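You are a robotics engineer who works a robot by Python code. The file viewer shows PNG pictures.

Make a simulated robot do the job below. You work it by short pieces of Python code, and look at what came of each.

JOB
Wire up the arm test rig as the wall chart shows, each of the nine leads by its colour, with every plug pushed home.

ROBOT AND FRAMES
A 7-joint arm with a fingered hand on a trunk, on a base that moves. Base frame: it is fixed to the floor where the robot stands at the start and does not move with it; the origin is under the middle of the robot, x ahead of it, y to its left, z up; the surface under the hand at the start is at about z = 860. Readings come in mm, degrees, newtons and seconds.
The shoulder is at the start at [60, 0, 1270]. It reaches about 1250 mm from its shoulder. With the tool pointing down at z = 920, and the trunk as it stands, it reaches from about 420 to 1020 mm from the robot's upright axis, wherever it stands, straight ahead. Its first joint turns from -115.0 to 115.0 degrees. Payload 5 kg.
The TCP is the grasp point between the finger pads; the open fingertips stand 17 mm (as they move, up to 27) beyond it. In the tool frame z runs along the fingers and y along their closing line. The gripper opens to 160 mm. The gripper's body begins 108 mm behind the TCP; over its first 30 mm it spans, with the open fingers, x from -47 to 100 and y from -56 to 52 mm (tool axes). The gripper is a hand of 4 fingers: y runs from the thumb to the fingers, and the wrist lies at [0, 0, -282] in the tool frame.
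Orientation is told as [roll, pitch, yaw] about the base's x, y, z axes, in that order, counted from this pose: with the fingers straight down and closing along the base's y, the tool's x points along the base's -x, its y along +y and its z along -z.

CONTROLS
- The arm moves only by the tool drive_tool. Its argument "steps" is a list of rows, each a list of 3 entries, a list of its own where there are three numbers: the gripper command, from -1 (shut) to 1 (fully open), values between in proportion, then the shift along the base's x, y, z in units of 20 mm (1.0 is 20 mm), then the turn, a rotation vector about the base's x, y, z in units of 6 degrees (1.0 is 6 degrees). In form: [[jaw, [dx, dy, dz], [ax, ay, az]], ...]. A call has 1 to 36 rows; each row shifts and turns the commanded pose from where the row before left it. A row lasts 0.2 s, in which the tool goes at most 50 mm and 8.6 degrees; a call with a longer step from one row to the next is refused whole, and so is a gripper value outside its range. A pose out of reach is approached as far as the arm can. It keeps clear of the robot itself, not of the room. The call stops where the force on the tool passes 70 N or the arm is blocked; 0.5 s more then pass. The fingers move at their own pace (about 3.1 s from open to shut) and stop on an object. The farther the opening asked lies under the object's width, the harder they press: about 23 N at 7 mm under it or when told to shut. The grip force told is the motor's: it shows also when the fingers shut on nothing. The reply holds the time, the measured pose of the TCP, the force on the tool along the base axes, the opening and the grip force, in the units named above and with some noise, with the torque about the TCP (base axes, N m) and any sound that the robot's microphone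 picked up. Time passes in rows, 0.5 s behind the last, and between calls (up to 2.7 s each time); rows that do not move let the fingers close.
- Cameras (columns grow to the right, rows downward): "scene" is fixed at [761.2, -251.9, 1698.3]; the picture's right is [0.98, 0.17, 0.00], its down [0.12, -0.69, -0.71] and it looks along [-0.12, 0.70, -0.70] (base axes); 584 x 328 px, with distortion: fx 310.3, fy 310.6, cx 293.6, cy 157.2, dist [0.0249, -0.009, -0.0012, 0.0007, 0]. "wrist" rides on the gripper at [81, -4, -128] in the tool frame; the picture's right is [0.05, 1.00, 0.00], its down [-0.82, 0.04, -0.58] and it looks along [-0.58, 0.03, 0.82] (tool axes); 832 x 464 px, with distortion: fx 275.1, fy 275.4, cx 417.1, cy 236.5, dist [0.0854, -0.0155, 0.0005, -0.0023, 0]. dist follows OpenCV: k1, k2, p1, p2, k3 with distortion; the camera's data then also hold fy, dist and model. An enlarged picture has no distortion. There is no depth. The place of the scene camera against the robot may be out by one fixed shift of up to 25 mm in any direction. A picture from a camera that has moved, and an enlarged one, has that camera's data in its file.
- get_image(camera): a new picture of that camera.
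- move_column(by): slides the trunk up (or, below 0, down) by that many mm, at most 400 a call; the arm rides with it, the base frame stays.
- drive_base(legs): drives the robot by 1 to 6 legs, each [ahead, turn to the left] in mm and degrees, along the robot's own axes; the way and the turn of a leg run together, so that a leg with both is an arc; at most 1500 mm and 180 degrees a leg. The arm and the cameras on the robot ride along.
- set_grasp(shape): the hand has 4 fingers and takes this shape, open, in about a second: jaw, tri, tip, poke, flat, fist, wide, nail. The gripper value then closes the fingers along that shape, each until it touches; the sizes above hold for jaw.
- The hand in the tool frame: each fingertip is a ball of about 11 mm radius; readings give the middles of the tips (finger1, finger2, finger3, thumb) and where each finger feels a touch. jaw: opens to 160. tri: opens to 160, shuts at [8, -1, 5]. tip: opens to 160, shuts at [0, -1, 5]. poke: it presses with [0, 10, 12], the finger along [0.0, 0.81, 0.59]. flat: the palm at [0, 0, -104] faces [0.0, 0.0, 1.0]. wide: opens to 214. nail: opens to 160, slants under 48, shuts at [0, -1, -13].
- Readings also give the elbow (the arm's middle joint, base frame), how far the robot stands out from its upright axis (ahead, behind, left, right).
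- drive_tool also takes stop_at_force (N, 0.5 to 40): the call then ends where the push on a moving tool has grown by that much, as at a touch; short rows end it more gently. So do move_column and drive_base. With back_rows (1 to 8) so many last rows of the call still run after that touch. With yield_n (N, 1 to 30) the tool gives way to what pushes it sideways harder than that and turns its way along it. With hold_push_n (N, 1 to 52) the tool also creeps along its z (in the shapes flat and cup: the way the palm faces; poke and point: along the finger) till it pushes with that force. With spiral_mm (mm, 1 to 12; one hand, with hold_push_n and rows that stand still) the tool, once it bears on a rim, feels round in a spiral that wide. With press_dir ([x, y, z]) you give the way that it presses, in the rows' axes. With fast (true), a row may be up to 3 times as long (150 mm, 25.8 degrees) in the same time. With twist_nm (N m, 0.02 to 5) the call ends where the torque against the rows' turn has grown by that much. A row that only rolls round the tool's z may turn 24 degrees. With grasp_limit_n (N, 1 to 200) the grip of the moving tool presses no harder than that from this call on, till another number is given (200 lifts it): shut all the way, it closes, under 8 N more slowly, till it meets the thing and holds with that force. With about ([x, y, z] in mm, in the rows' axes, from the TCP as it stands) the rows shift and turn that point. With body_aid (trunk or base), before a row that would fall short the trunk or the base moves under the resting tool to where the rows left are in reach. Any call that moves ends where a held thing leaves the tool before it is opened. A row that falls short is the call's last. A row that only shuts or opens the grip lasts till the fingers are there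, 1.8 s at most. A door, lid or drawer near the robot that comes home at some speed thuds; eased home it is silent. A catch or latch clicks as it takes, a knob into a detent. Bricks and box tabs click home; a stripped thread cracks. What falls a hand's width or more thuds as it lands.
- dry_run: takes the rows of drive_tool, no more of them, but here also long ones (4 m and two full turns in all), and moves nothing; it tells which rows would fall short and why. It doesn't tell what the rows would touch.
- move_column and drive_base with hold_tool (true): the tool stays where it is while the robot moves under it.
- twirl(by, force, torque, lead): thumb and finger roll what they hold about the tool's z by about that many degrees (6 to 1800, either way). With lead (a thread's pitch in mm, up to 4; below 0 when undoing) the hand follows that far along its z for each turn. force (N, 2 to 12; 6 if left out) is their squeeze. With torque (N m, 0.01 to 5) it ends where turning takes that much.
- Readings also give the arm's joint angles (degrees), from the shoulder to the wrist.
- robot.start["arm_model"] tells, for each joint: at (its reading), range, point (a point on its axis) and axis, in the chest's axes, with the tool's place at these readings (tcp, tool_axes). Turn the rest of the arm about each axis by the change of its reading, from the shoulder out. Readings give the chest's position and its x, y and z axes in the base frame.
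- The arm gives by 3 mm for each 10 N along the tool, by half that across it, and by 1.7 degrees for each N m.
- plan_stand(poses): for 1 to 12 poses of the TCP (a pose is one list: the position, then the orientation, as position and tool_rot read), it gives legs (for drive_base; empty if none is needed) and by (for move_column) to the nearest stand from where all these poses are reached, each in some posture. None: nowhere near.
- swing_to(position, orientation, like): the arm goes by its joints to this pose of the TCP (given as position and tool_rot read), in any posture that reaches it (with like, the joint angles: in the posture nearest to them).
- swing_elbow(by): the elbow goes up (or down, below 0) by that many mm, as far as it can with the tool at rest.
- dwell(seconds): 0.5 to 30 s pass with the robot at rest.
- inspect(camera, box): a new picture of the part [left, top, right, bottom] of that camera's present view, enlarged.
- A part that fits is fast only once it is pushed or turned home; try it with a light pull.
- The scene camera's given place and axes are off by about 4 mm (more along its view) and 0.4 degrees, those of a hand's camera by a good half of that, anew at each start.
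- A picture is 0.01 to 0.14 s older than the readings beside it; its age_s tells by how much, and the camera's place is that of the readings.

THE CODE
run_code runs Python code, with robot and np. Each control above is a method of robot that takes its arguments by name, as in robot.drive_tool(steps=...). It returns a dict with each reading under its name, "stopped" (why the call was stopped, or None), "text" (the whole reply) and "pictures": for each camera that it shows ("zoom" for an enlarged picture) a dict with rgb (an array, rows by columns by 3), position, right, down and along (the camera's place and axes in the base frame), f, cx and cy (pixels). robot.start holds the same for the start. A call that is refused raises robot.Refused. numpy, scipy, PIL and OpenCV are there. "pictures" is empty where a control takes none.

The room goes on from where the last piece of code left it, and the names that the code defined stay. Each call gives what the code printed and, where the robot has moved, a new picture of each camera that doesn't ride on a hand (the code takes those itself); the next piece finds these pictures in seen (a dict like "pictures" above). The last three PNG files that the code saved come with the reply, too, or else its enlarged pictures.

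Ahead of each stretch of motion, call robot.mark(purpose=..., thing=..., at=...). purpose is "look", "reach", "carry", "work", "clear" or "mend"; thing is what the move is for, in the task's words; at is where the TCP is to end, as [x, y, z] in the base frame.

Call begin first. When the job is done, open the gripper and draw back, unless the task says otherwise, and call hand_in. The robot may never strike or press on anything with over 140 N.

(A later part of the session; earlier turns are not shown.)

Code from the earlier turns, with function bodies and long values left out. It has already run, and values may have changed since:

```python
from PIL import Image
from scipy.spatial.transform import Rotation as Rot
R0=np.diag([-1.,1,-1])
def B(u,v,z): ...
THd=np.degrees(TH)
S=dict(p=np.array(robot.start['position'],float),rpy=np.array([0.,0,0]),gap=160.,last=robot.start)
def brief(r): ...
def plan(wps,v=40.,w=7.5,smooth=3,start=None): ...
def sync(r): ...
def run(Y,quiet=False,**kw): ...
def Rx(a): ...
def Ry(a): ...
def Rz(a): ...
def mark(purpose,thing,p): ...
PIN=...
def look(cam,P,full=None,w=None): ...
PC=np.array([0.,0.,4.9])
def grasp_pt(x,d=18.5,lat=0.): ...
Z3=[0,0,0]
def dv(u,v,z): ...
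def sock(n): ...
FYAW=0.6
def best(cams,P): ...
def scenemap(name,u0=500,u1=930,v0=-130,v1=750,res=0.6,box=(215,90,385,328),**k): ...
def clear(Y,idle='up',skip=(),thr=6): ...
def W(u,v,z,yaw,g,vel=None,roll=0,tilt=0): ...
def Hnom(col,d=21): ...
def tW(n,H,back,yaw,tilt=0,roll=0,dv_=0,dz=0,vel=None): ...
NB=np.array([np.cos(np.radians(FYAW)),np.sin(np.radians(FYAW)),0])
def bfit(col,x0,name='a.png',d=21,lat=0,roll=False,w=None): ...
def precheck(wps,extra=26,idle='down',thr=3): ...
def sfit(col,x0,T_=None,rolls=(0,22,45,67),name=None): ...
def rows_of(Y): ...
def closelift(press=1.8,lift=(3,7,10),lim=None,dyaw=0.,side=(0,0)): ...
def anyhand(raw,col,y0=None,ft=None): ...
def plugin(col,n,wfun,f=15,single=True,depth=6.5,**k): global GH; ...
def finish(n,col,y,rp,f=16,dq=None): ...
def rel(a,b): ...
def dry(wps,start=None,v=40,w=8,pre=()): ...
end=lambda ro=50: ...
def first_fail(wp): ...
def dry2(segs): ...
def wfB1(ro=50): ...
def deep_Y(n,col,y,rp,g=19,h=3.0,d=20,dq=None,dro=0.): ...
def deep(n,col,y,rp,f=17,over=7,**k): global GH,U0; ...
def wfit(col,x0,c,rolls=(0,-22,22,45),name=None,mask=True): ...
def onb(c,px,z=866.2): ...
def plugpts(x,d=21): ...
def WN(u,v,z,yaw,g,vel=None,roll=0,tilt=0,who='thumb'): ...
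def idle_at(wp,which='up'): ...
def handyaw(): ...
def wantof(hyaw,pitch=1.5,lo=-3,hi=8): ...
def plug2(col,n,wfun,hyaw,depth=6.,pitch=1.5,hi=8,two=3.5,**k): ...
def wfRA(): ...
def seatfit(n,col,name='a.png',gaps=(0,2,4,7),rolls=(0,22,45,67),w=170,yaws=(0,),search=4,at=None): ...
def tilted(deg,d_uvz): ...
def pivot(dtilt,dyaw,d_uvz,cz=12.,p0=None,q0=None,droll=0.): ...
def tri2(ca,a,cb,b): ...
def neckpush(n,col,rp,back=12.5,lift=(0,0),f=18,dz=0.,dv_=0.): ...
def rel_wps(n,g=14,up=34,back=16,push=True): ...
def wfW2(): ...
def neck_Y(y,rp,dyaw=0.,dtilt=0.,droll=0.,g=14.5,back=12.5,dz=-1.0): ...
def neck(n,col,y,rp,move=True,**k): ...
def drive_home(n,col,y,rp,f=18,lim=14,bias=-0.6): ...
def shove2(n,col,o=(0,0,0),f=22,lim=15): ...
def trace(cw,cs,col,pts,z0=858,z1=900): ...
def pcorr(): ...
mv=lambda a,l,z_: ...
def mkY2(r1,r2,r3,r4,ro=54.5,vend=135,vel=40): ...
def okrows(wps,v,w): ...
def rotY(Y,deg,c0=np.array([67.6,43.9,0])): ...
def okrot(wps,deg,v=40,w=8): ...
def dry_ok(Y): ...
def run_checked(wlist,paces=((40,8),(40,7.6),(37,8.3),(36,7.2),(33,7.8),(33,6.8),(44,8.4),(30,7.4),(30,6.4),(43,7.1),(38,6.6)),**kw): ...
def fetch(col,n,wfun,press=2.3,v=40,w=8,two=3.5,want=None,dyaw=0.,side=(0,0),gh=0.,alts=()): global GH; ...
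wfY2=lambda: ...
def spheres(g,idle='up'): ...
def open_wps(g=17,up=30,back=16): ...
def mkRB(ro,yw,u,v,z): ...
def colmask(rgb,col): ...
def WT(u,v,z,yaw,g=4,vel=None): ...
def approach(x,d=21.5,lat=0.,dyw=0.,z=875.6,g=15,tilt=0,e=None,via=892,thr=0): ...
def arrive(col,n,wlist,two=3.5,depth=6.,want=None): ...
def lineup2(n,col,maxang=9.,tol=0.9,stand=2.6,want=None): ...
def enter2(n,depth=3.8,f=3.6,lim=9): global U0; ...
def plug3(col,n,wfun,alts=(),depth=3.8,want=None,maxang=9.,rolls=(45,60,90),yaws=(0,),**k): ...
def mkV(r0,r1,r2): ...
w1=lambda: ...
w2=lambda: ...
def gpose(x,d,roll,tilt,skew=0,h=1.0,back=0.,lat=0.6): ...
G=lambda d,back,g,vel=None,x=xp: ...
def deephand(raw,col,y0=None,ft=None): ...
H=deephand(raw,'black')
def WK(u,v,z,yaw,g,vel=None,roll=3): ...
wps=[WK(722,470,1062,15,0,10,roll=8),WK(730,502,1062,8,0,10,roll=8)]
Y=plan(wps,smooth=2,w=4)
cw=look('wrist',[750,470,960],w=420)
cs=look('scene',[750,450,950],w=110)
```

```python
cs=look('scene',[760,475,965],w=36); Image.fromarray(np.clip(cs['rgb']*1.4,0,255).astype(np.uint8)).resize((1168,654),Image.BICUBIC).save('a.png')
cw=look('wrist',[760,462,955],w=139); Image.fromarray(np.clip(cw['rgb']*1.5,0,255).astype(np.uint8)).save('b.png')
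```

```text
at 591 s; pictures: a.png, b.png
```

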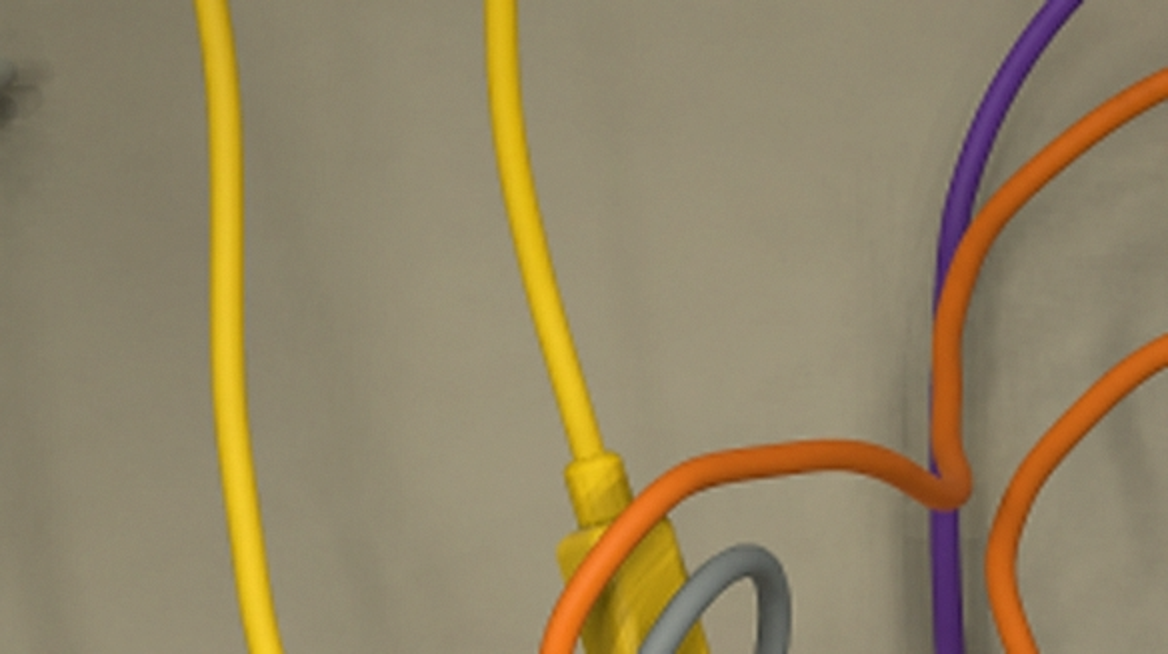

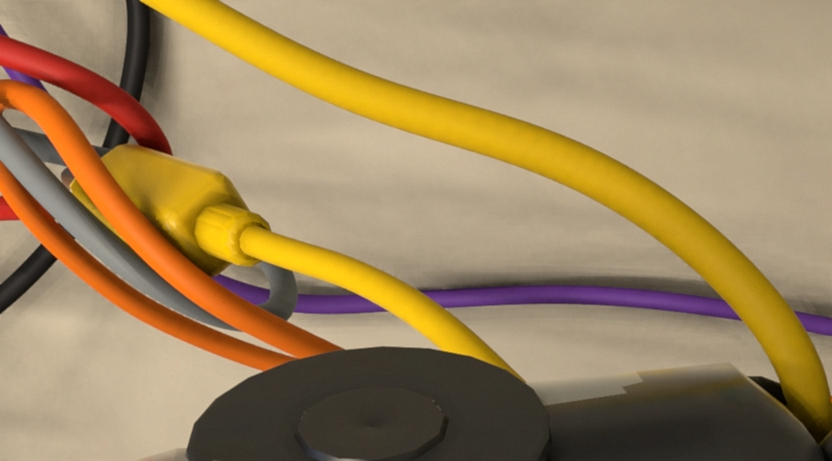

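```python
wps=[WK(732,480,1152,5,0,12,roll=8)]
Y=plan(wps,smooth=2,w=4); print(dry_ok(Y)); r=run(Y)
cw=look('wrist',[760,470,1000],w=420); Image.fromarray(np.clip(cw['rgb']*1.3,0,255).astype(np.uint8)).save('b.png')
cs=look('scene',[750,460,985],w=140); Image.fromarray(np.clip(cs['rgb']*1.4,0,255).astype(np.uint8)).resize((1168,654),Image.BICUBIC).save('a.png')
```

```text
True
stopped: None | uvz [ 732.7  483.8 1150.3] | time=593.2 position=[579.1, 660.0, 1150.3] tool_rot=[8.4, 0.2, 20.5] contact_force=[0.0, -0.7, -0.2] wrist_torque=[0.02, -0.01, 0.01] finger_gap=0.2 grip_force=23.0 fingertips=[[29.0, 95.1, 4.2], [0.3, 6.0, -10.0], [-29.9, 94.8, 5.2], [0.8, -11.2, -12.2]] joint angles=[-20.7, 27.4, -19.9, 74.1, 17.2, 77.3, -70.3]
   > joints allow a turn about the tool's z of: [40.0, -110.0]
   err [ 0.2  2.5 -1.9] rows 9
at 594 s; pictures: scene, b.png, a.png
```

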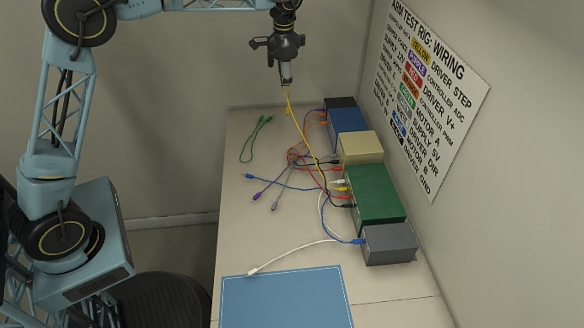

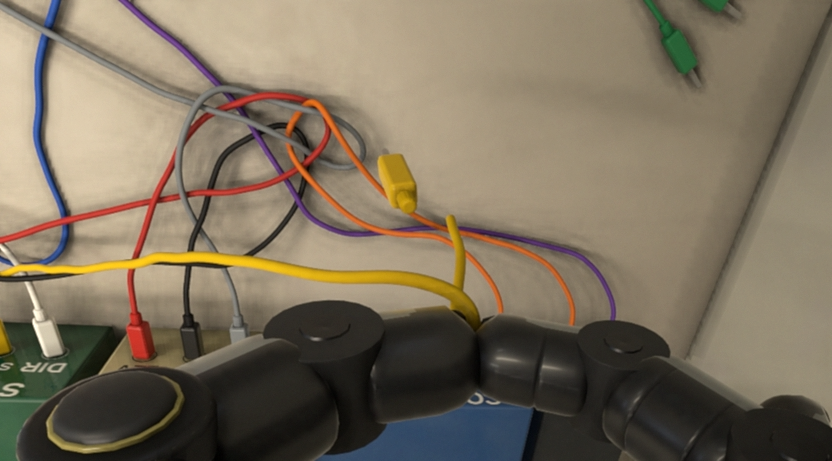

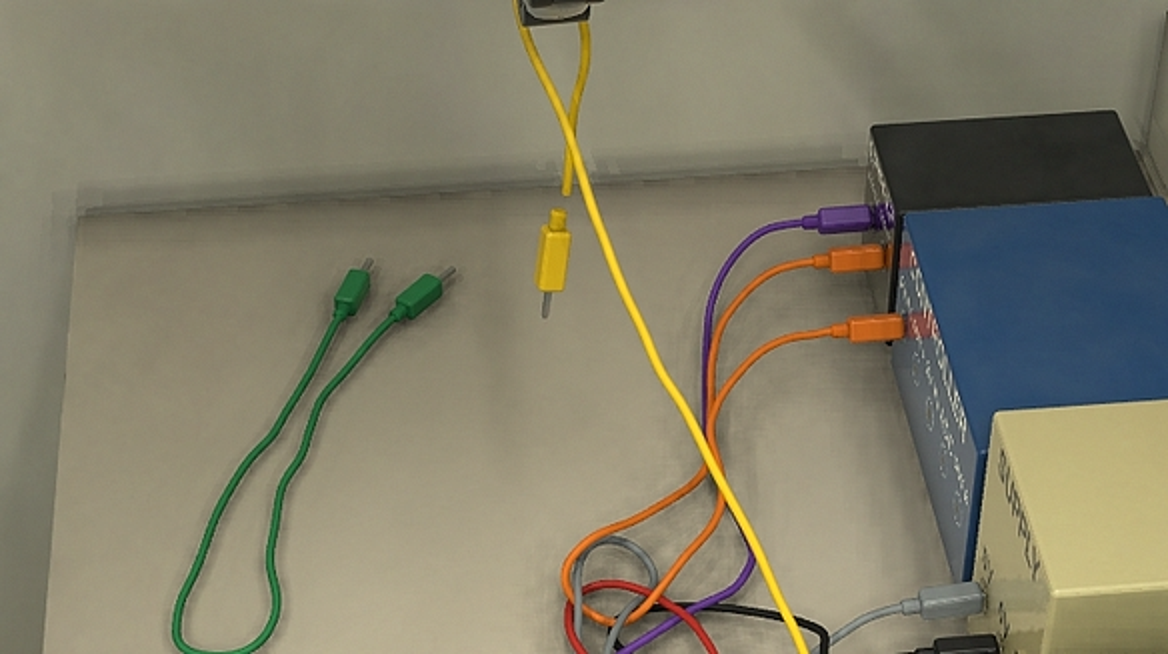

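```python
cw=look('wrist',[745,480,1030],w=300); Image.fromarray(np.clip(cw['rgb']*1.3,0,255).astype(np.uint8)).save('b.png')
cs=look('scene',[745,480,1050],w=90); Image.fromarray(np.clip(cs['rgb']*1.4,0,255).astype(np.uint8)).resize((1168,654),Image.BICUBIC).save('a.png')
```

```text
at 598 s; pictures: b.png, a.png
```

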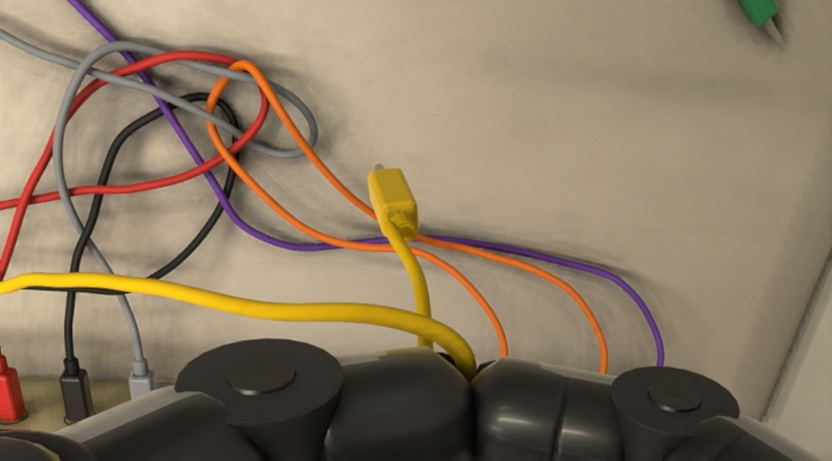

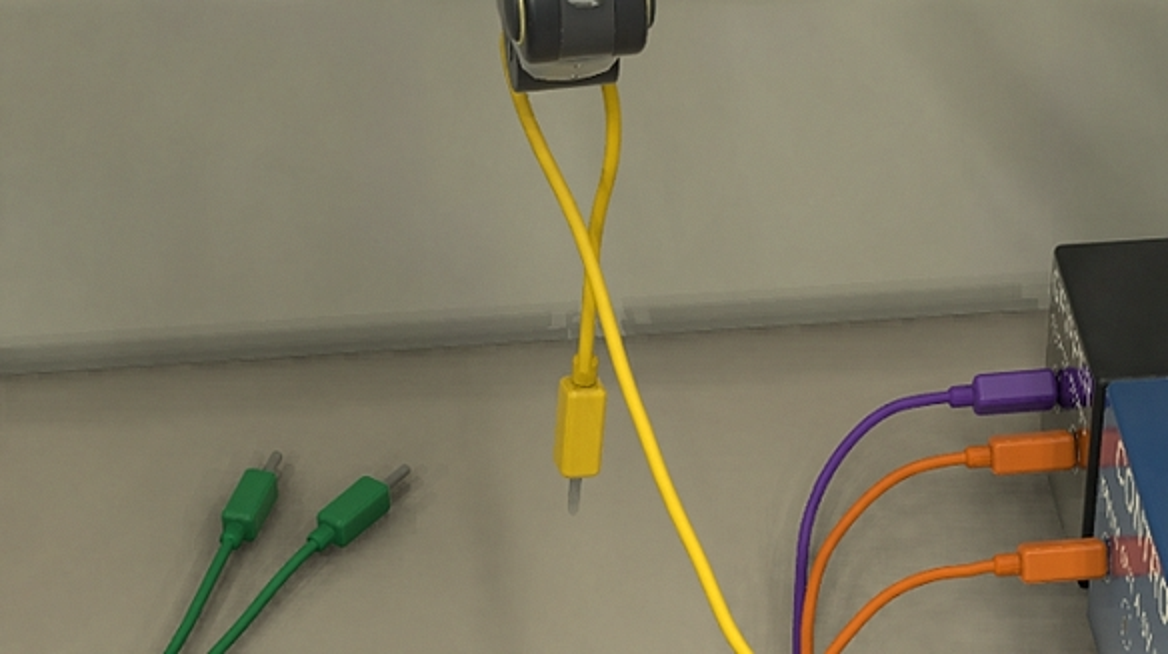

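```python
wps=[WK(772,508,1030,3,0,20,roll=8),WK(770,512,998,2,0,10,roll=8),WK(735,510,980,2,0,14,roll=8),WK(690,507,950,2,0,14,roll=8),WK(650,503,912,2,0,14,roll=8),WK(618,500,882,2,0,12,roll=8)]
Y=plan(wps,smooth=3,w=4); print(dry_ok(Y),len(Y))
mark('carry','yellow plug, laid on the free bench for a proper pinch',wps[-1][0])
r=run(Y)
T=scenemap('a.png',u0=540,u1=930,v0=100,v1=720,res=0.5)
```

```text
True 28
stopped: None | uvz [619.5 502.1 880.7] | time=607.0 position=[465.0, 647.8, 880.7] tool_rot=[8.2, 0.1, 17.7] contact_force=[-0.8, -0.9, -0.2] wrist_torque=[0.05, -0.02, 0.0] finger_gap=0.2 grip_force=22.9 fingertips=[[29.0, 95.1, 4.2], [0.3, 6.0, -10.0], [-29.9, 94.8, 5.2], [0.8, -11.2, -12.2]] joint angles=[-26.4, 30.3, -14.7, 105.3, 20.8, 42.4, -68.5]
   > joints allow a turn about the tool's z of: [0.0, -150.0]
   err [ 1.3  1.  -1.5] rows 27
at 607 s; pictures: scene, a.png
```

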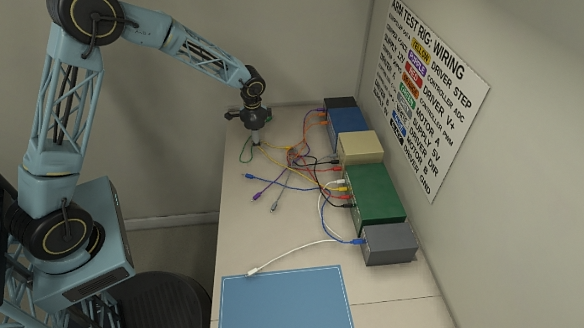

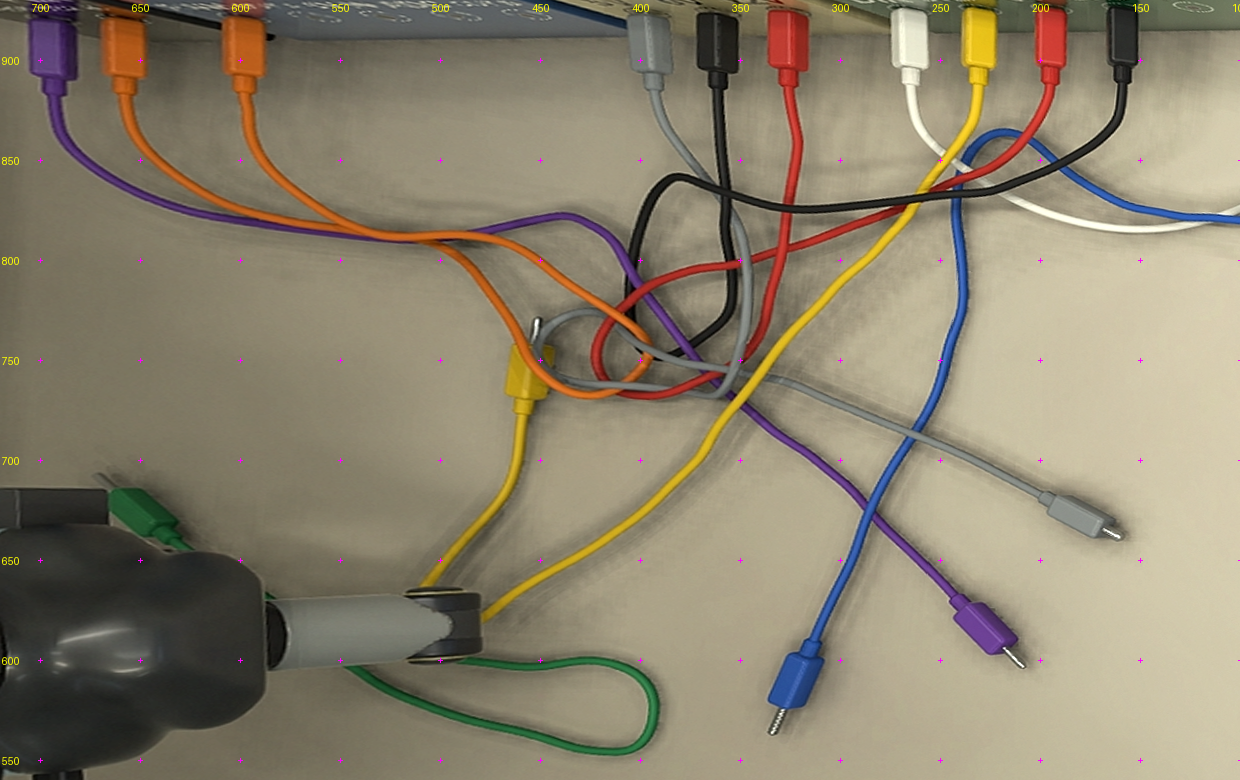

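```python
wps=[WK(592,474,882,2,0,12,roll=8),WK(570,450,880,2,0,10,roll=8)]
Y=plan(wps,smooth=2,w=4); ok=dry_ok(Y); print(ok,len(Y))
if ok:
    mark('carry','yellow plug, laid on the free bench for a proper pinch',wps[-1][0])
    r=run(Y,quiet=True); print(r['contact_force'])
    wps=[WK(570,450,880,2,14,roll=8),WK(590,452,905,2,24,14,roll=5),W(660,456,940,3,30,25)]
    mark('clear','yellow lead',wps[-1][0])
    r=run(plan(wps,smooth=2))
T=scenemap('a.png',u0=540,u1=930,v0=100,v1=720,res=0.5)
```

```text
True 9
[-0.4, 0.0, 0.7]
stopped: None | uvz [661.6 456.6 944.2] | time=612.2 position=[517.7, 615.0, 944.2] tool_rot=[0.0, 0.0, 18.3] contact_force=[0.5, -0.3, 0.2] wrist_torque=[-0.01, 0.02, 0.0] finger_gap=29.3 grip_force=0.0 fingertips=[[29.6, 124.9, -15.2], [0.3, 25.6, -11.1], [-30.4, 123.5, -15.2], [-0.3, -28.2, -14.3]] joint angles=[-26.2, 28.7, -18.3, 98.7, 10.8, 54.4, -64.3]
   > joints allow a turn about the tool's z of: [10.0, -140.0]
   err [ 1.4  1.  -0.7] rows 8
at 612 s; pictures: scene, a.png
```

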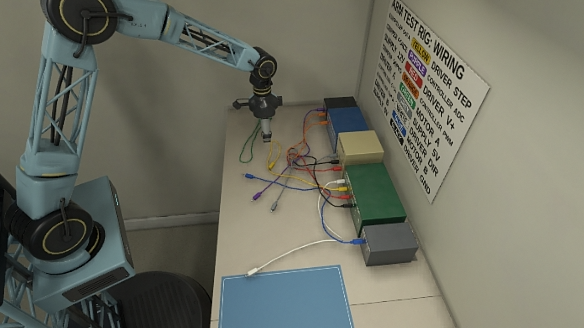

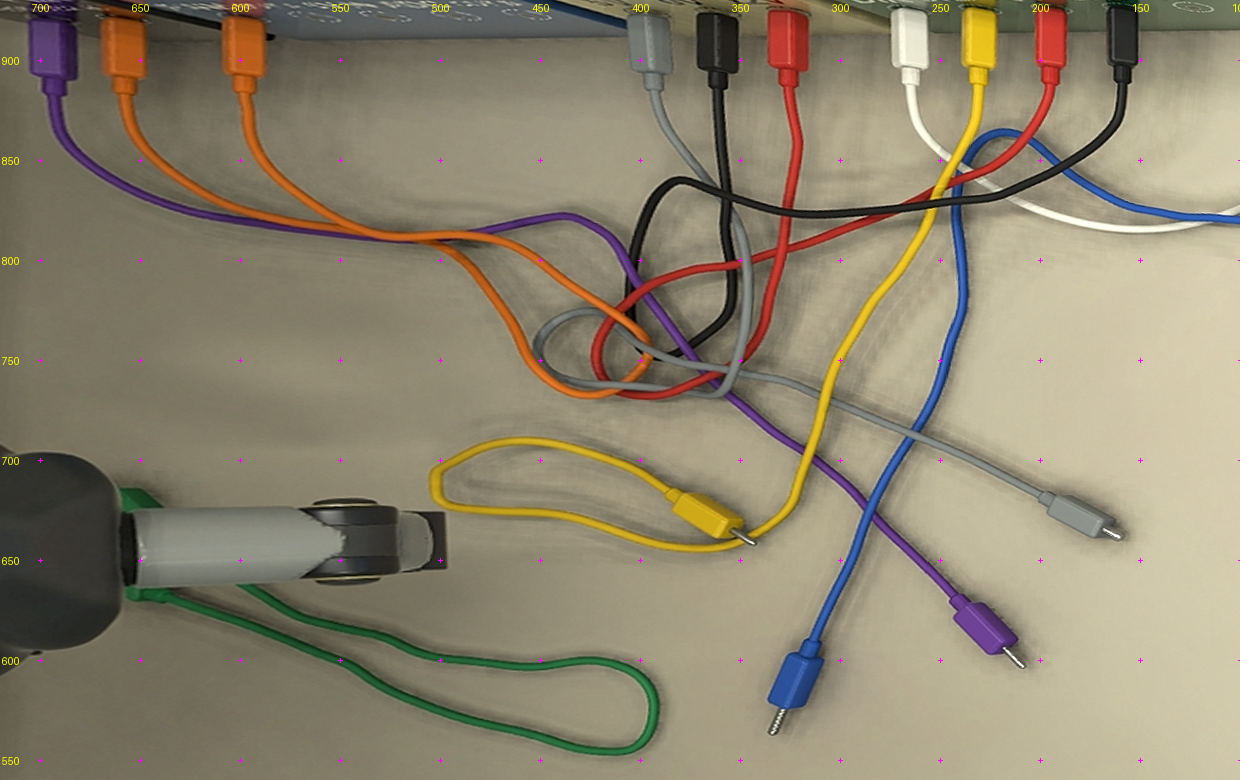

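```python
f=robot.get_image(camera='wrist')['pictures']['wrist']; Image.fromarray(np.clip(f['rgb']*1.3,0,255).astype(np.uint8)).save('b.png')
cs=look('scene',[680,420,885],w=70); Image.fromarray(np.clip(cs['rgb']*1.4,0,255).astype(np.uint8)).resize((1168,654),Image.BICUBIC).save('a.png')
xs=sfit('yellow',[665,353,-120],T,name='c.png')
```

```text
scene fit yellow [ 665.9  353.7  867.5 -121.     0.   -14.3] [(0.61, -8), (0.59, 20), (0.58, -43), (0.61, -14)]
at 612 s; pictures: b.png, a.png, c.png
```

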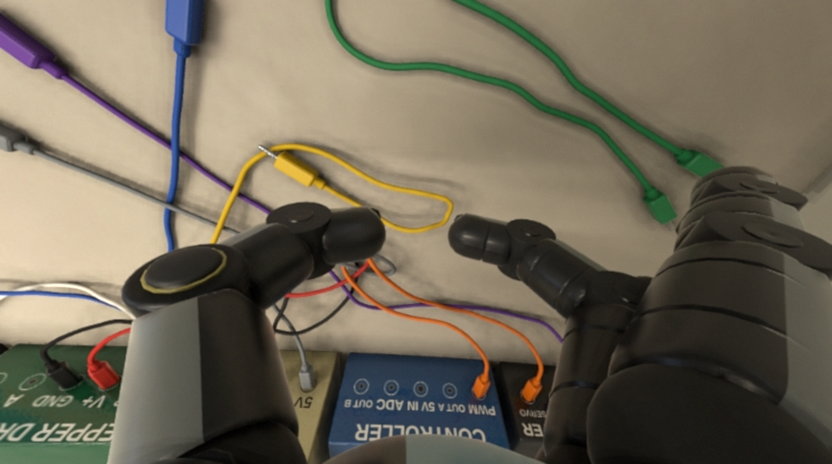

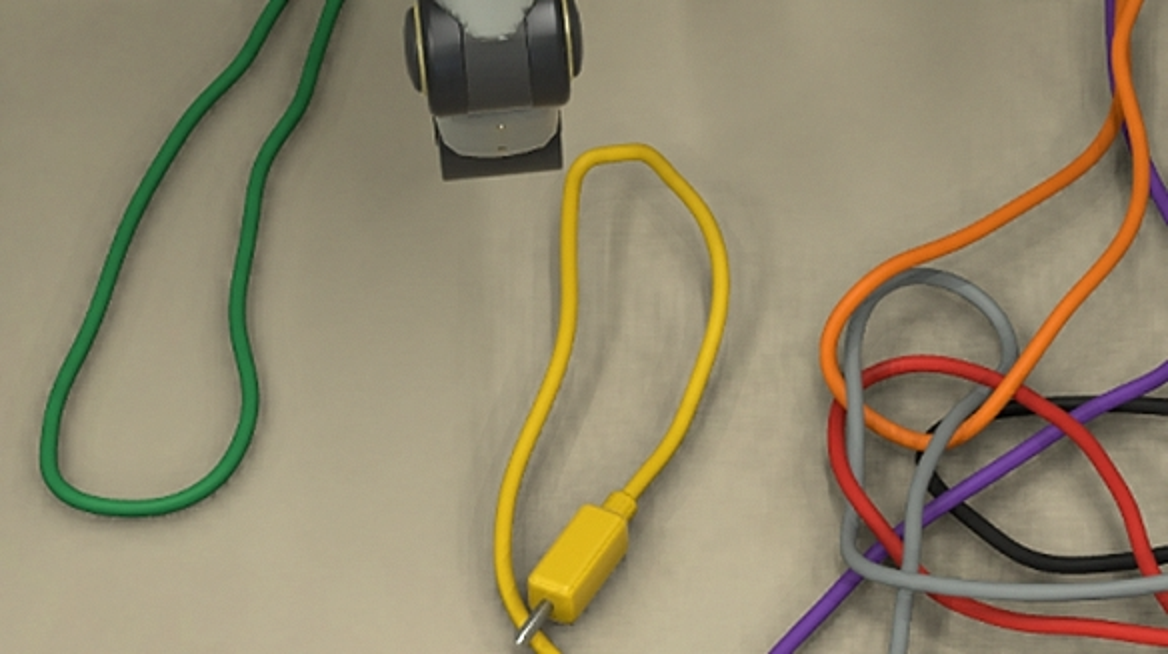

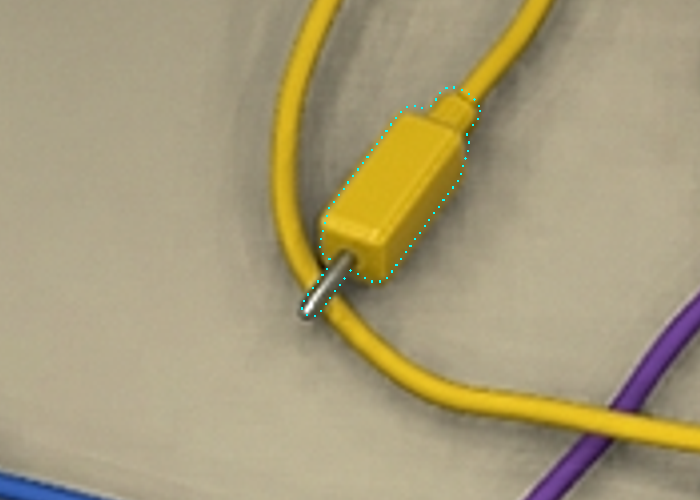

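```python
mark('reach','yellow plug',W(680,378,876,-121,15)[0])
r=robot.set_grasp(shape='tip'); S['last']=r; S['gap']=r['finger_gap']
g_=grasp_pt(xs,30)+[2,4]
wps=[W(672,420,955,-60,88),W(g_[0],g_[1],925,-112,26),W(g_[0],g_[1],905,-121,15,12)]
Y=plan(wps,v=30,w=8); clear(Y[1:],'up',thr=10); r=run_checked([wps],grasp_limit_n=9)
x,off,dy,cw=bfit('yellow',np.r_[xs[0]+2,xs[1]+4,866.2,xs[3],0,0],'a.png',d=21.5,roll=True,w=220)
```

```text
clear: {} of 19
pace 40 8 19
stopped: None | uvz [682.8 385.4 907. ] | time=617.4 position=[556.9, 551.9, 907.0] tool_rot=[0.1, 0.0, -105.7] contact_force=[-0.3, 0.2, 0.6] wrist_torque=[0.01, 0.03, 0.0] finger_gap=17.0 grip_force=0.1 fingertips=[[30.2, 125.4, -15.5], [0.7, 17.0, 5.8], [-29.7, 124.6, -14.9], [0.3, -20.9, 4.3]] joint angles=[-26.4, 30.2, -26.4, 103.6, 16.9, 50.0, 48.2]
   > joints allow a turn about the tool's z of: [0.0, -250.0]
   err [-1.   1.8 -2.9] rows 19
bench fit yellow [ 6.679e+02  3.560e+02  8.659e+02 -1.218e+02  2.000e-01  0.000e+00] good 0.55 off [ -5.3 -10.6] = ahead/left [11.8  1.1] dyaw -0.8 pinch [684.5 384.9 904. ]
at 617 s; pictures: scene, a.png
```

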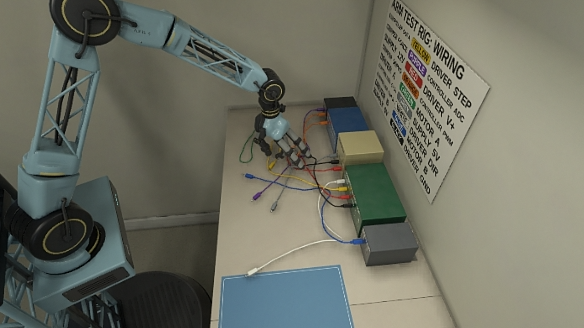

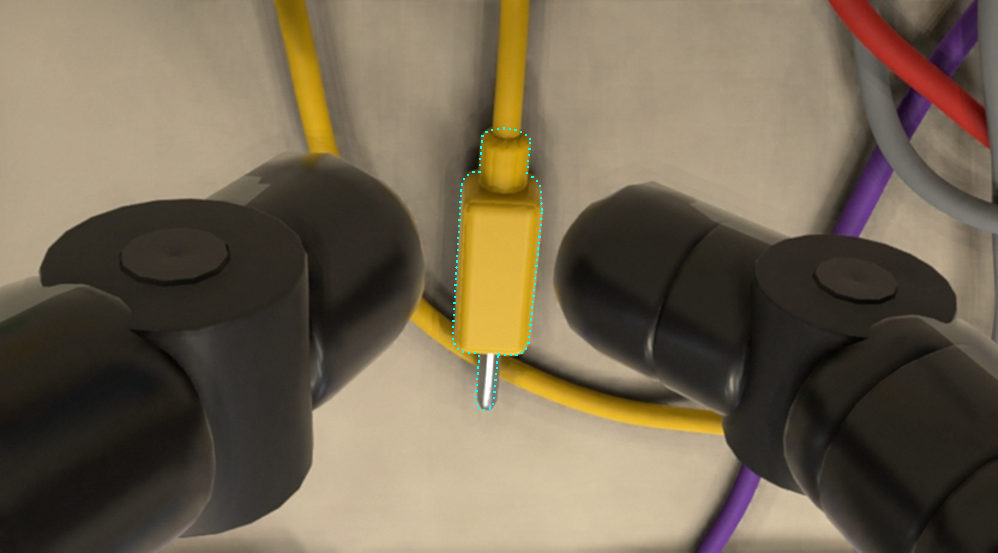

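```python
Rp=Rz(x[3])
for px in [(290,10),(305,80),(322,150),(420,312),(455,345)]:
    P=onb(cw,(px[0]/1.2,px[1]/1.2),863.5); print(px,(Rp.T@(P-x[:3]))[:2].round(1))
cs=best(T,[660,380,864])
cs=look('scene',[665,375,866],w=30); Image.fromarray(np.clip(cs['rgb']*1.4,0,255).astype(np.uint8)).save('b.png')
```

```text
(290, 10) [-50.8 -30.9]
(305, 80) [-40.8 -29.1]
(322, 150) [-30.1 -26.8]
(420, 312) [ -2.7 -11.4]
(455, 345) [ 3.2 -5.5]
at 617 s; pictures: b.png
```

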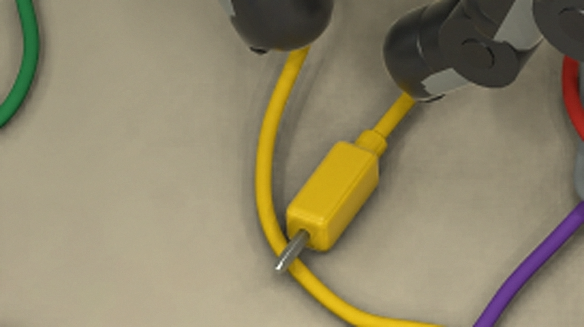

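```python
wps=approach(x,d=40,lat=1.5,z=875.2,g=14.5,via=890)
R_=Rz(x[3]); wps.append((wps[-1][0]+mv(17.5,-0.7,-0.2),wps[-1][1],14.5,4))
Y=plan(wps,smooth=1); r=run(Y,stop_at_force=3.5)
x,off,dy,cw=bfit('yellow',x,'a.png',d=21.5,roll=True,w=200)
```

```text
stopped: None | uvz [680.3 375.  878.8] | time=620.1 position=[557.2, 541.2, 878.8] tool_rot=[0.1, 0.1, -106.0] contact_force=[-0.2, 1.8, 3.1] wrist_torque=[0.02, 0.04, -0.03] finger_gap=14.5 grip_force=0.1 fingertips=[[30.0, 124.3, -14.6], [-0.1, 17.5, 5.3], [-29.4, 124.7, -15.5], [-0.4, -20.1, 4.4]] joint angles=[-25.2, 31.3, -25.5, 106.0, 18.0, 46.5, 46.9]
   > touch: [-, -, -, [-1.6, -22.6, 19.3]]
   > joints allow a turn about the tool's z of: [10.0, -260.0]
   err [ 0.5  2.  -2.1] rows 10
bench fit yellow [ 6.670e+02  3.574e+02  8.656e+02 -1.216e+02  3.000e-01  1.500e+00] good 0.54 off [-1.2  0.6] = ahead/left [ 0.1 -1.3] dyaw -0.1 pinch [679.5 375.1 874.1]
at 620 s; pictures: scene, a.png
```

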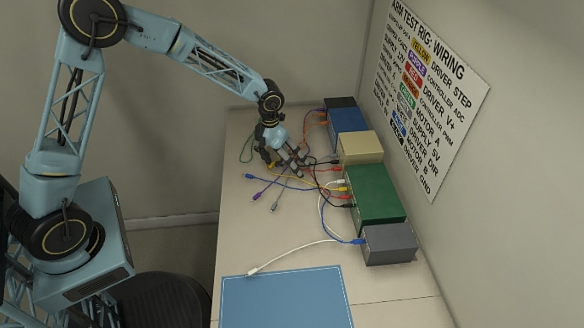

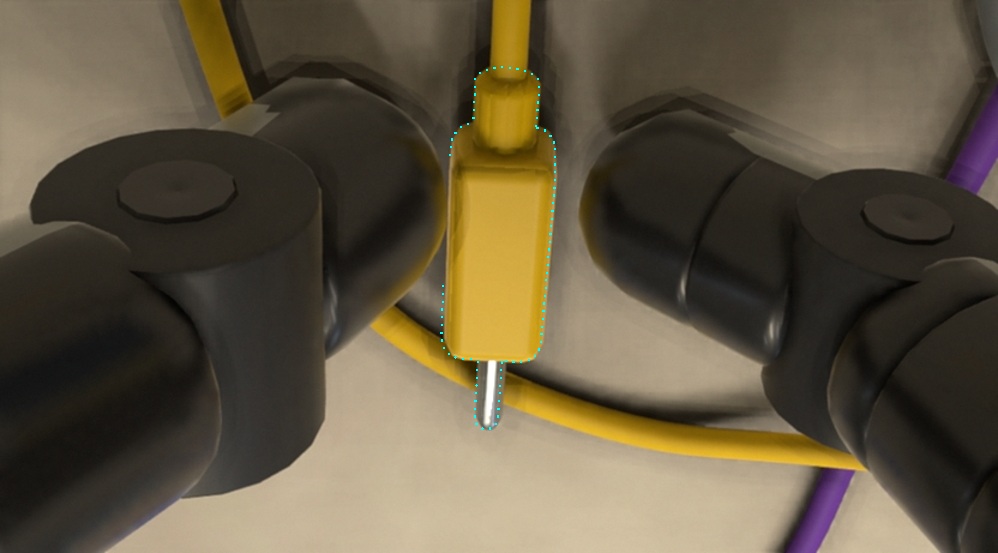

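```python
def Hset(col,d=21.5):
    global H
    H=Hnom(col,d); H['tip']=np.array([d+PIN[col][0],-0.6,-10.8]); H['x'][:3]=[d,-0.6,-10.8]
Hset('yellow')
wf=lambda:[W(690,400,925,-100,0,22),W(760,470,945,-35,0,roll=12),tW('OUTA',H,45,-3,0,33,dv_=-8,dz=35),tW('OUTA',H,18,0,0,39,dz=8,vel=18),tW('OUTA',H,7,0,0,39,vel=8)]
print(precheck(wf(),extra=10))
p,q=tW('OUTA',H,-3,0,0,39)[:2]; clear([np.r_[p,q,10]],'down',thr=10)
for ro,ti in ((39,8),(36,8),(42,8),(39,11)):
    H2=dict(tip=Ry(-0)@np.array([21+14,-0.6,-7.4])); Rb=Rz(FYAW)@Rx(ro)@Ry(-ti); R=Rz(THd)@Rb@R0; P=sock('OUTA')+[-21,0,0]+Rb@np.array([0,0.6,2.5]); q=Rot.from_matrix(R@R0.T).as_euler('xyz',degrees=True)
    print(ro,ti,end=' '); clear([np.r_[B(*P)-R@PC,q,8]],'both',thr=10)
```

```text
clear: {'controller': (7.6, 'idle', 21)} of 22
23 rows
True
clear: {'supply': (5.8, 'thenar', 0), 'controller': (3.2, 'idle', 0), 'gripper': (6.8, 'idle', 0)} of 1
39 8 clear: {'controller': (3.2, 'idle', 0), 'gripper': (7.2, 'idle', 0), 'plug PWM': (7.5, 'nail', 0)} of 1
36 8 clear: {'controller': (4.0, 'idle', 0), 'gripper': (3.4, 'idle', 0), 'plug PWM': (6.9, 'finger', 0)} of 1
42 8 clear: {'controller': (3.9, 'idle', 0), 'plug PWM': (7.6, 'nail', 0)} of 1
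39 11 clear: {'controller': (3.4, 'idle', 0), 'gripper': (8.4, 'idle', 0), 'plug PWM': (7.5, 'nail', 0)} of 1
at 620 s; pictures: scene
```

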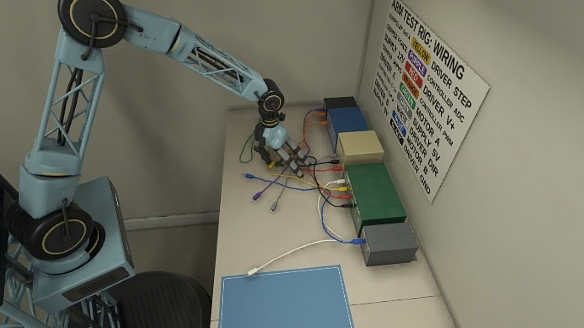

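```python
wf=lambda:[W(690,400,922,-100,0,22),W(760,470,940,-35,0,roll=14),tW('OUTA',H,45,-3,0,35,dv_=-8,dz=32),tW('OUTA',H,18,0,0,40,dz=7,vel=18),tW('OUTA',H,7,0,0,40,vel=8)]
y,rp=plug3('yellow','OUTA',wf,depth=3.4,rolls=(40,60,85),press=2.8)
```

```text
lifted: t 622.1 stopped None gap 11.6 grip 9.0 [[30.3, 95.2, 4.2], [-0.5, 13.3, 5.6], [-29.9, 95.6, 3.7], [0.6, -16.8, 4.2]] [None, [-0.8, 5.6, 5.5], None, [-0.3, -7.1, 7.2]]
pace 40 8 22
carried: t 627.0 stopped None gap 11.5 grip 9.2 force [0.7 0.4 0.6] [None, [-0.5, 5.2, 6.2], None, [-0.2, -7.1, 7.3]] [[30.2, 94.9, 3.8], [-0.5, 13.3, 5.6], [-30.3, 94.1, 4.5], [0.1, -17.2, 2.3]]
in hand: d 21.7 lat -0.40 yaw -0.1 pitch 0.9 z -13.1 roll 1.4 good [0.52, 0.55, 0.29, 0.53, 0.5] tip [ 35.8  -0.5 -12.5]
ring [912.3 524.6 899.8] R 7.79 score 59 | by ring [ 6.    0.92 -0.69] by plane [ 7.46  2.03 -1.93] | axis yaw -1.0 pitch 0.5 | 0.58s
in hand: d 21.4 lat -0.39 yaw 0.1 pitch 2.4 z -13.1 roll 6.3 good [0.55] tip [ 35.6  -0.3 -11.6]
ring [912.3 524.7 899.2] R 7.82 score 57 | by ring [ 2.31 -1.39  0.76] by plane [ 4.24  0.1  -0.9 ] | axis yaw -1.8 pitch 1.6 | 0.16s
enter: t 628.9 stopped None depth 0.0 force [-2.6  0.3  1.4] torque [-0.01, 0.04, 0.02] gap 11.5
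stopped: None | uvz [878.4 515.9 907.1] | time=628.9 position=[711.1, 729.4, 907.1] tool_rot=[40.2, 0.1, 15.6] contact_force=[-2.6, -0.4, 1.4] wrist_torque=[-0.01, 0.04, 0.02] finger_gap=11.5 grip_force=8.5 fingertips=[[30.2, 94.9, 3.8], [-0.5, 13.3, 5.6], [-30.3, 94.1, 4.5], [0.1, -17.2, 2.3]] joint angles=[20.2, 50.2, 27.0, 77.1, 25.1, 43.9, -86.4]
   > touch: [-, [-0.3, 4.9, 5.6], -, [0.6, -6.5, 6.8]]
   > joints allow a turn about the tool's z of: [280.0, -60.0]
seat OUTA ring [912.3 523.9 900. ] 58 | gap 12.8 yaw 0.6 pitch 0.7 roll 48 good 0.56 | rear - pinch [-5.9  4.  -5.4]
at 629 s; pictures: scene, b.png, a.png
```

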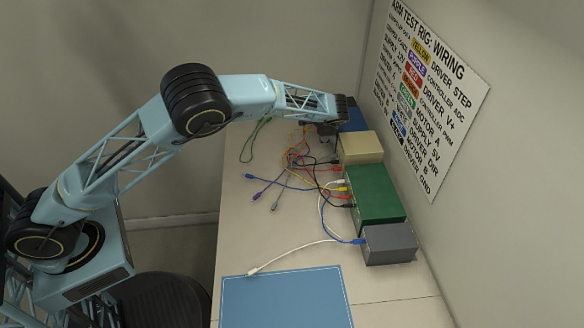

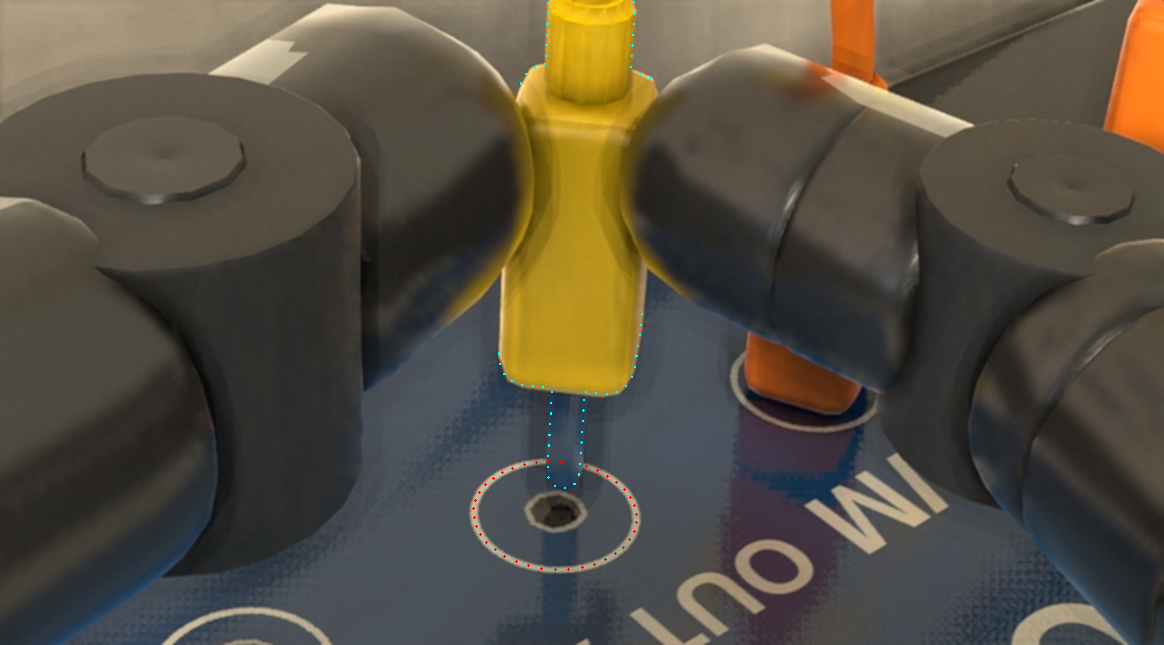

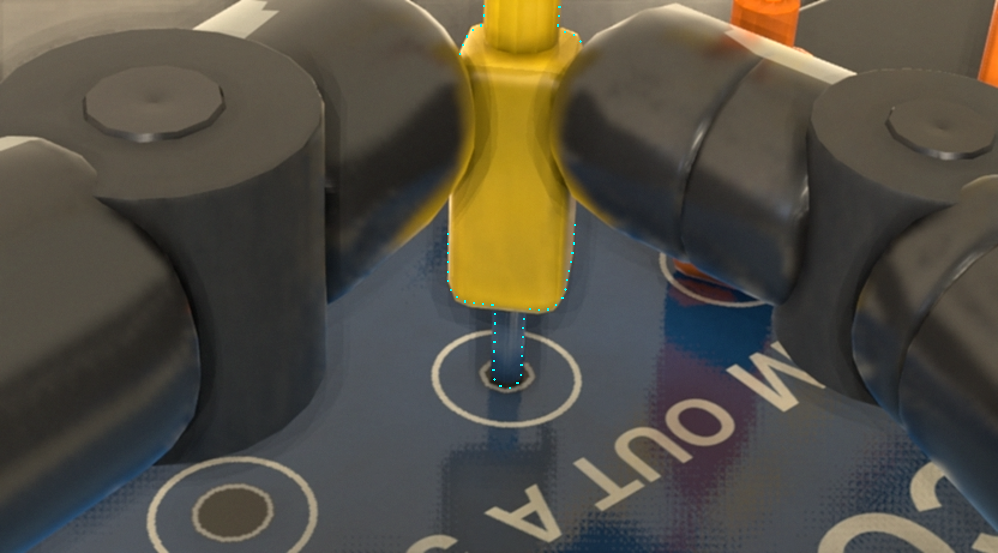

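```python
r=run(plan([(S['p']+B(0.3,0.1,0.7),S['rpy'],0,1.0),(S['p']+B(2.0,0.1,0.8),S['rpy'],0,1.0)],smooth=1,w=2),stop_at_force=2.0,grasp_limit_n=9)
y,rp=seatfit('OUTA','yellow',gaps=(9,11,13),rolls=(40,60,85),search=5)
```

```text
stopped: None | uvz [878.8 516.  910.3] | time=629.7 position=[711.5, 729.6, 910.3] tool_rot=[40.2, 0.1, 15.6] contact_force=[-2.5, -0.2, -1.2] wrist_torque=[-0.01, 0.02, 0.02] finger_gap=11.2 grip_force=8.5 fingertips=[[30.2, 94.9, 3.8], [-0.5, 13.3, 5.6], [-30.3, 94.1, 4.5], [0.1, -17.2, 2.3]] joint angles=[20.2, 50.2, 26.9, 76.9, 25.0, 44.1, -86.3]
   > touch: [-, [-0.2, 4.3, 6.0], -, [-0.1, -7.4, 6.8]]
   > joints allow a turn about the tool's z of: [280.0, -60.0]
   err [-4.2 -1.9  2.5] rows 3
seat OUTA ring [912.3 524.7 900.8] 54 | gap 11.4 yaw 0.4 pitch 0.0 roll 46 good 0.55 | rear - pinch [-6.5  4.1 -5.5]
at 630 s; pictures: scene, a.png
```

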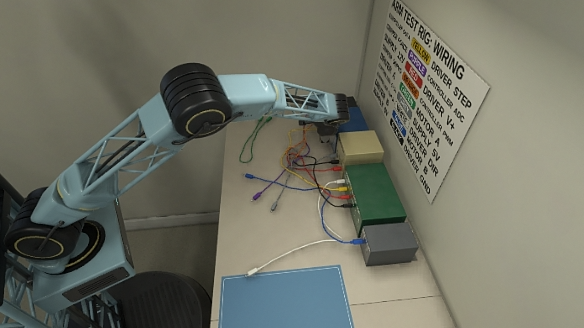

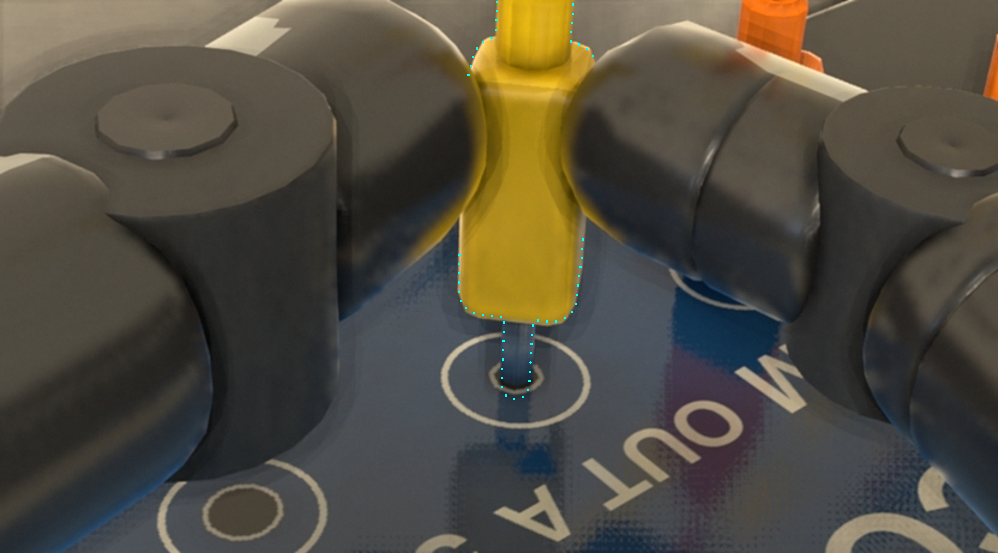

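```python
p_,q_=pivot(8,0,[0,0,0])
ok=deep('OUTA','yellow',y,rp,g=18,h=2.5,d=21,dq=q_,f=19,over=9)
print(ok); y2,rp3=seatfit('OUTA','yellow',gaps=(0,2,5,9),rolls=(40,60,85),search=5)
```

```text
deep shift [-5.3  3.  -3.2]
clear: {'controller': (3.7, 'idle', 1), 'plug PWM': (4.0, 'nail', 3)} of 7
re-pinched 632.4 None gap 11.2 grip 19.7 [None, [-0.5, 5.8, 5.3], None, [-0.8, -5.9, 3.1]] [ 0.1  0.2 -1. ]
press: t 634.6 stopped stopped in row 9: the force on the tool changed by depth 12.9 force [1.6 0.6 0.3] gap 11.3 [None, [-0.5, 7.2, 4.6], None, [0.0, -5.6, 2.3]] ['heard: snap']
tug: moved -0.9 force [7.7 0.7 2.7] []
True
seat OUTA ring [912.3 523.3 899.8] 18 | gap 1.7 yaw -1.1 pitch 1.1 roll 45 good 0.53 | rear - pinch [-3.6  3.2 -3.6]
at 636 s; pictures: scene, a.png
```

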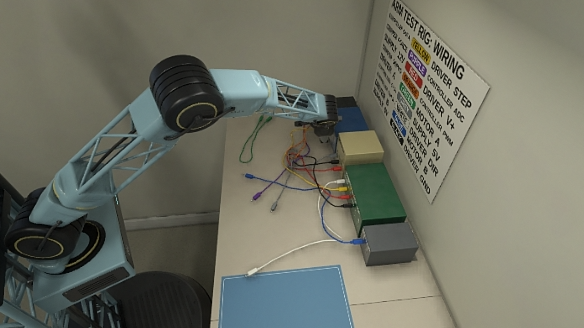

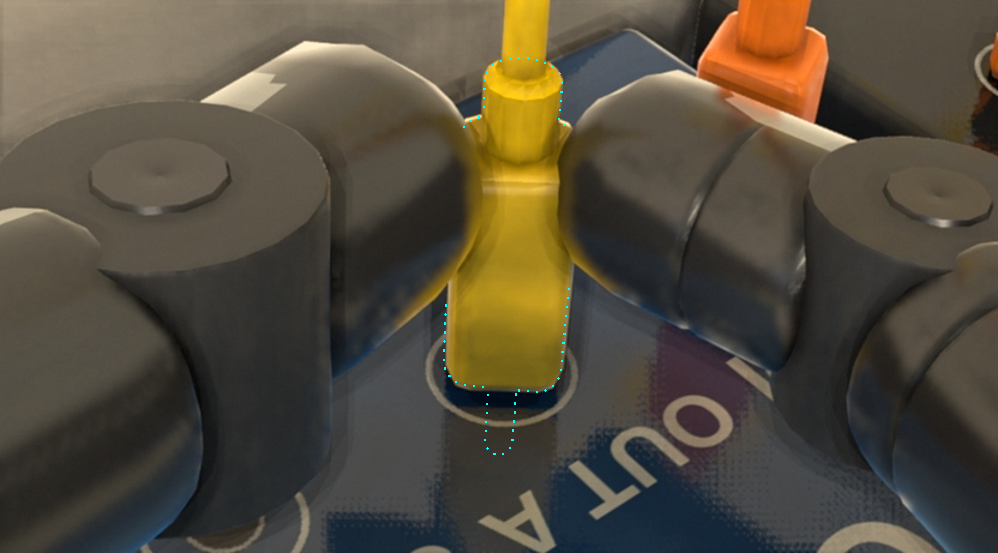

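```python
mark('work','yellow plug into CONTROLLER OUT A',S['p']+B(2,0,0))
r=robot.drive_tool(steps=[[-1,dv(*(NB*1.6)),Z3]]*4,stop_at_force=16,grasp_limit_n=20); S['last']=r; sync(r); brief(r)
y2,rp3=seatfit('OUTA','yellow',gaps=(0,2,5),rolls=(40,60,85),search=5)
```

```text
stopped: None | uvz [885.8 518.1 907.4] | time=636.9 position=[717.7, 733.5, 907.4] tool_rot=[40.3, -5.7, 10.7] contact_force=[-3.8, -3.6, 1.9] wrist_torque=[0.04, -0.01, 0.0] finger_gap=10.6 grip_force=20.2 fingertips=[[30.1, 93.7, 4.1], [0.2, 12.7, 5.0], [-29.3, 95.3, 3.8], [-0.6, -15.6, 2.9]] joint angles=[20.5, 47.9, 27.6, 82.4, 26.1, 33.1, -87.2]
   > touch: [-, [-0.2, 5.3, 5.2], -, [0.0, -6.0, 2.6]]
   > joints allow a turn about the tool's z of: [280.0, -50.0]
seat OUTA ring [912.3 522.4 901.1] 17 | gap 1.6 yaw -1.6 pitch 0.1 roll 40 good 0.50 | rear - pinch [-5.9  1.3 -1.7]
at 637 s; pictures: scene, a.png
```

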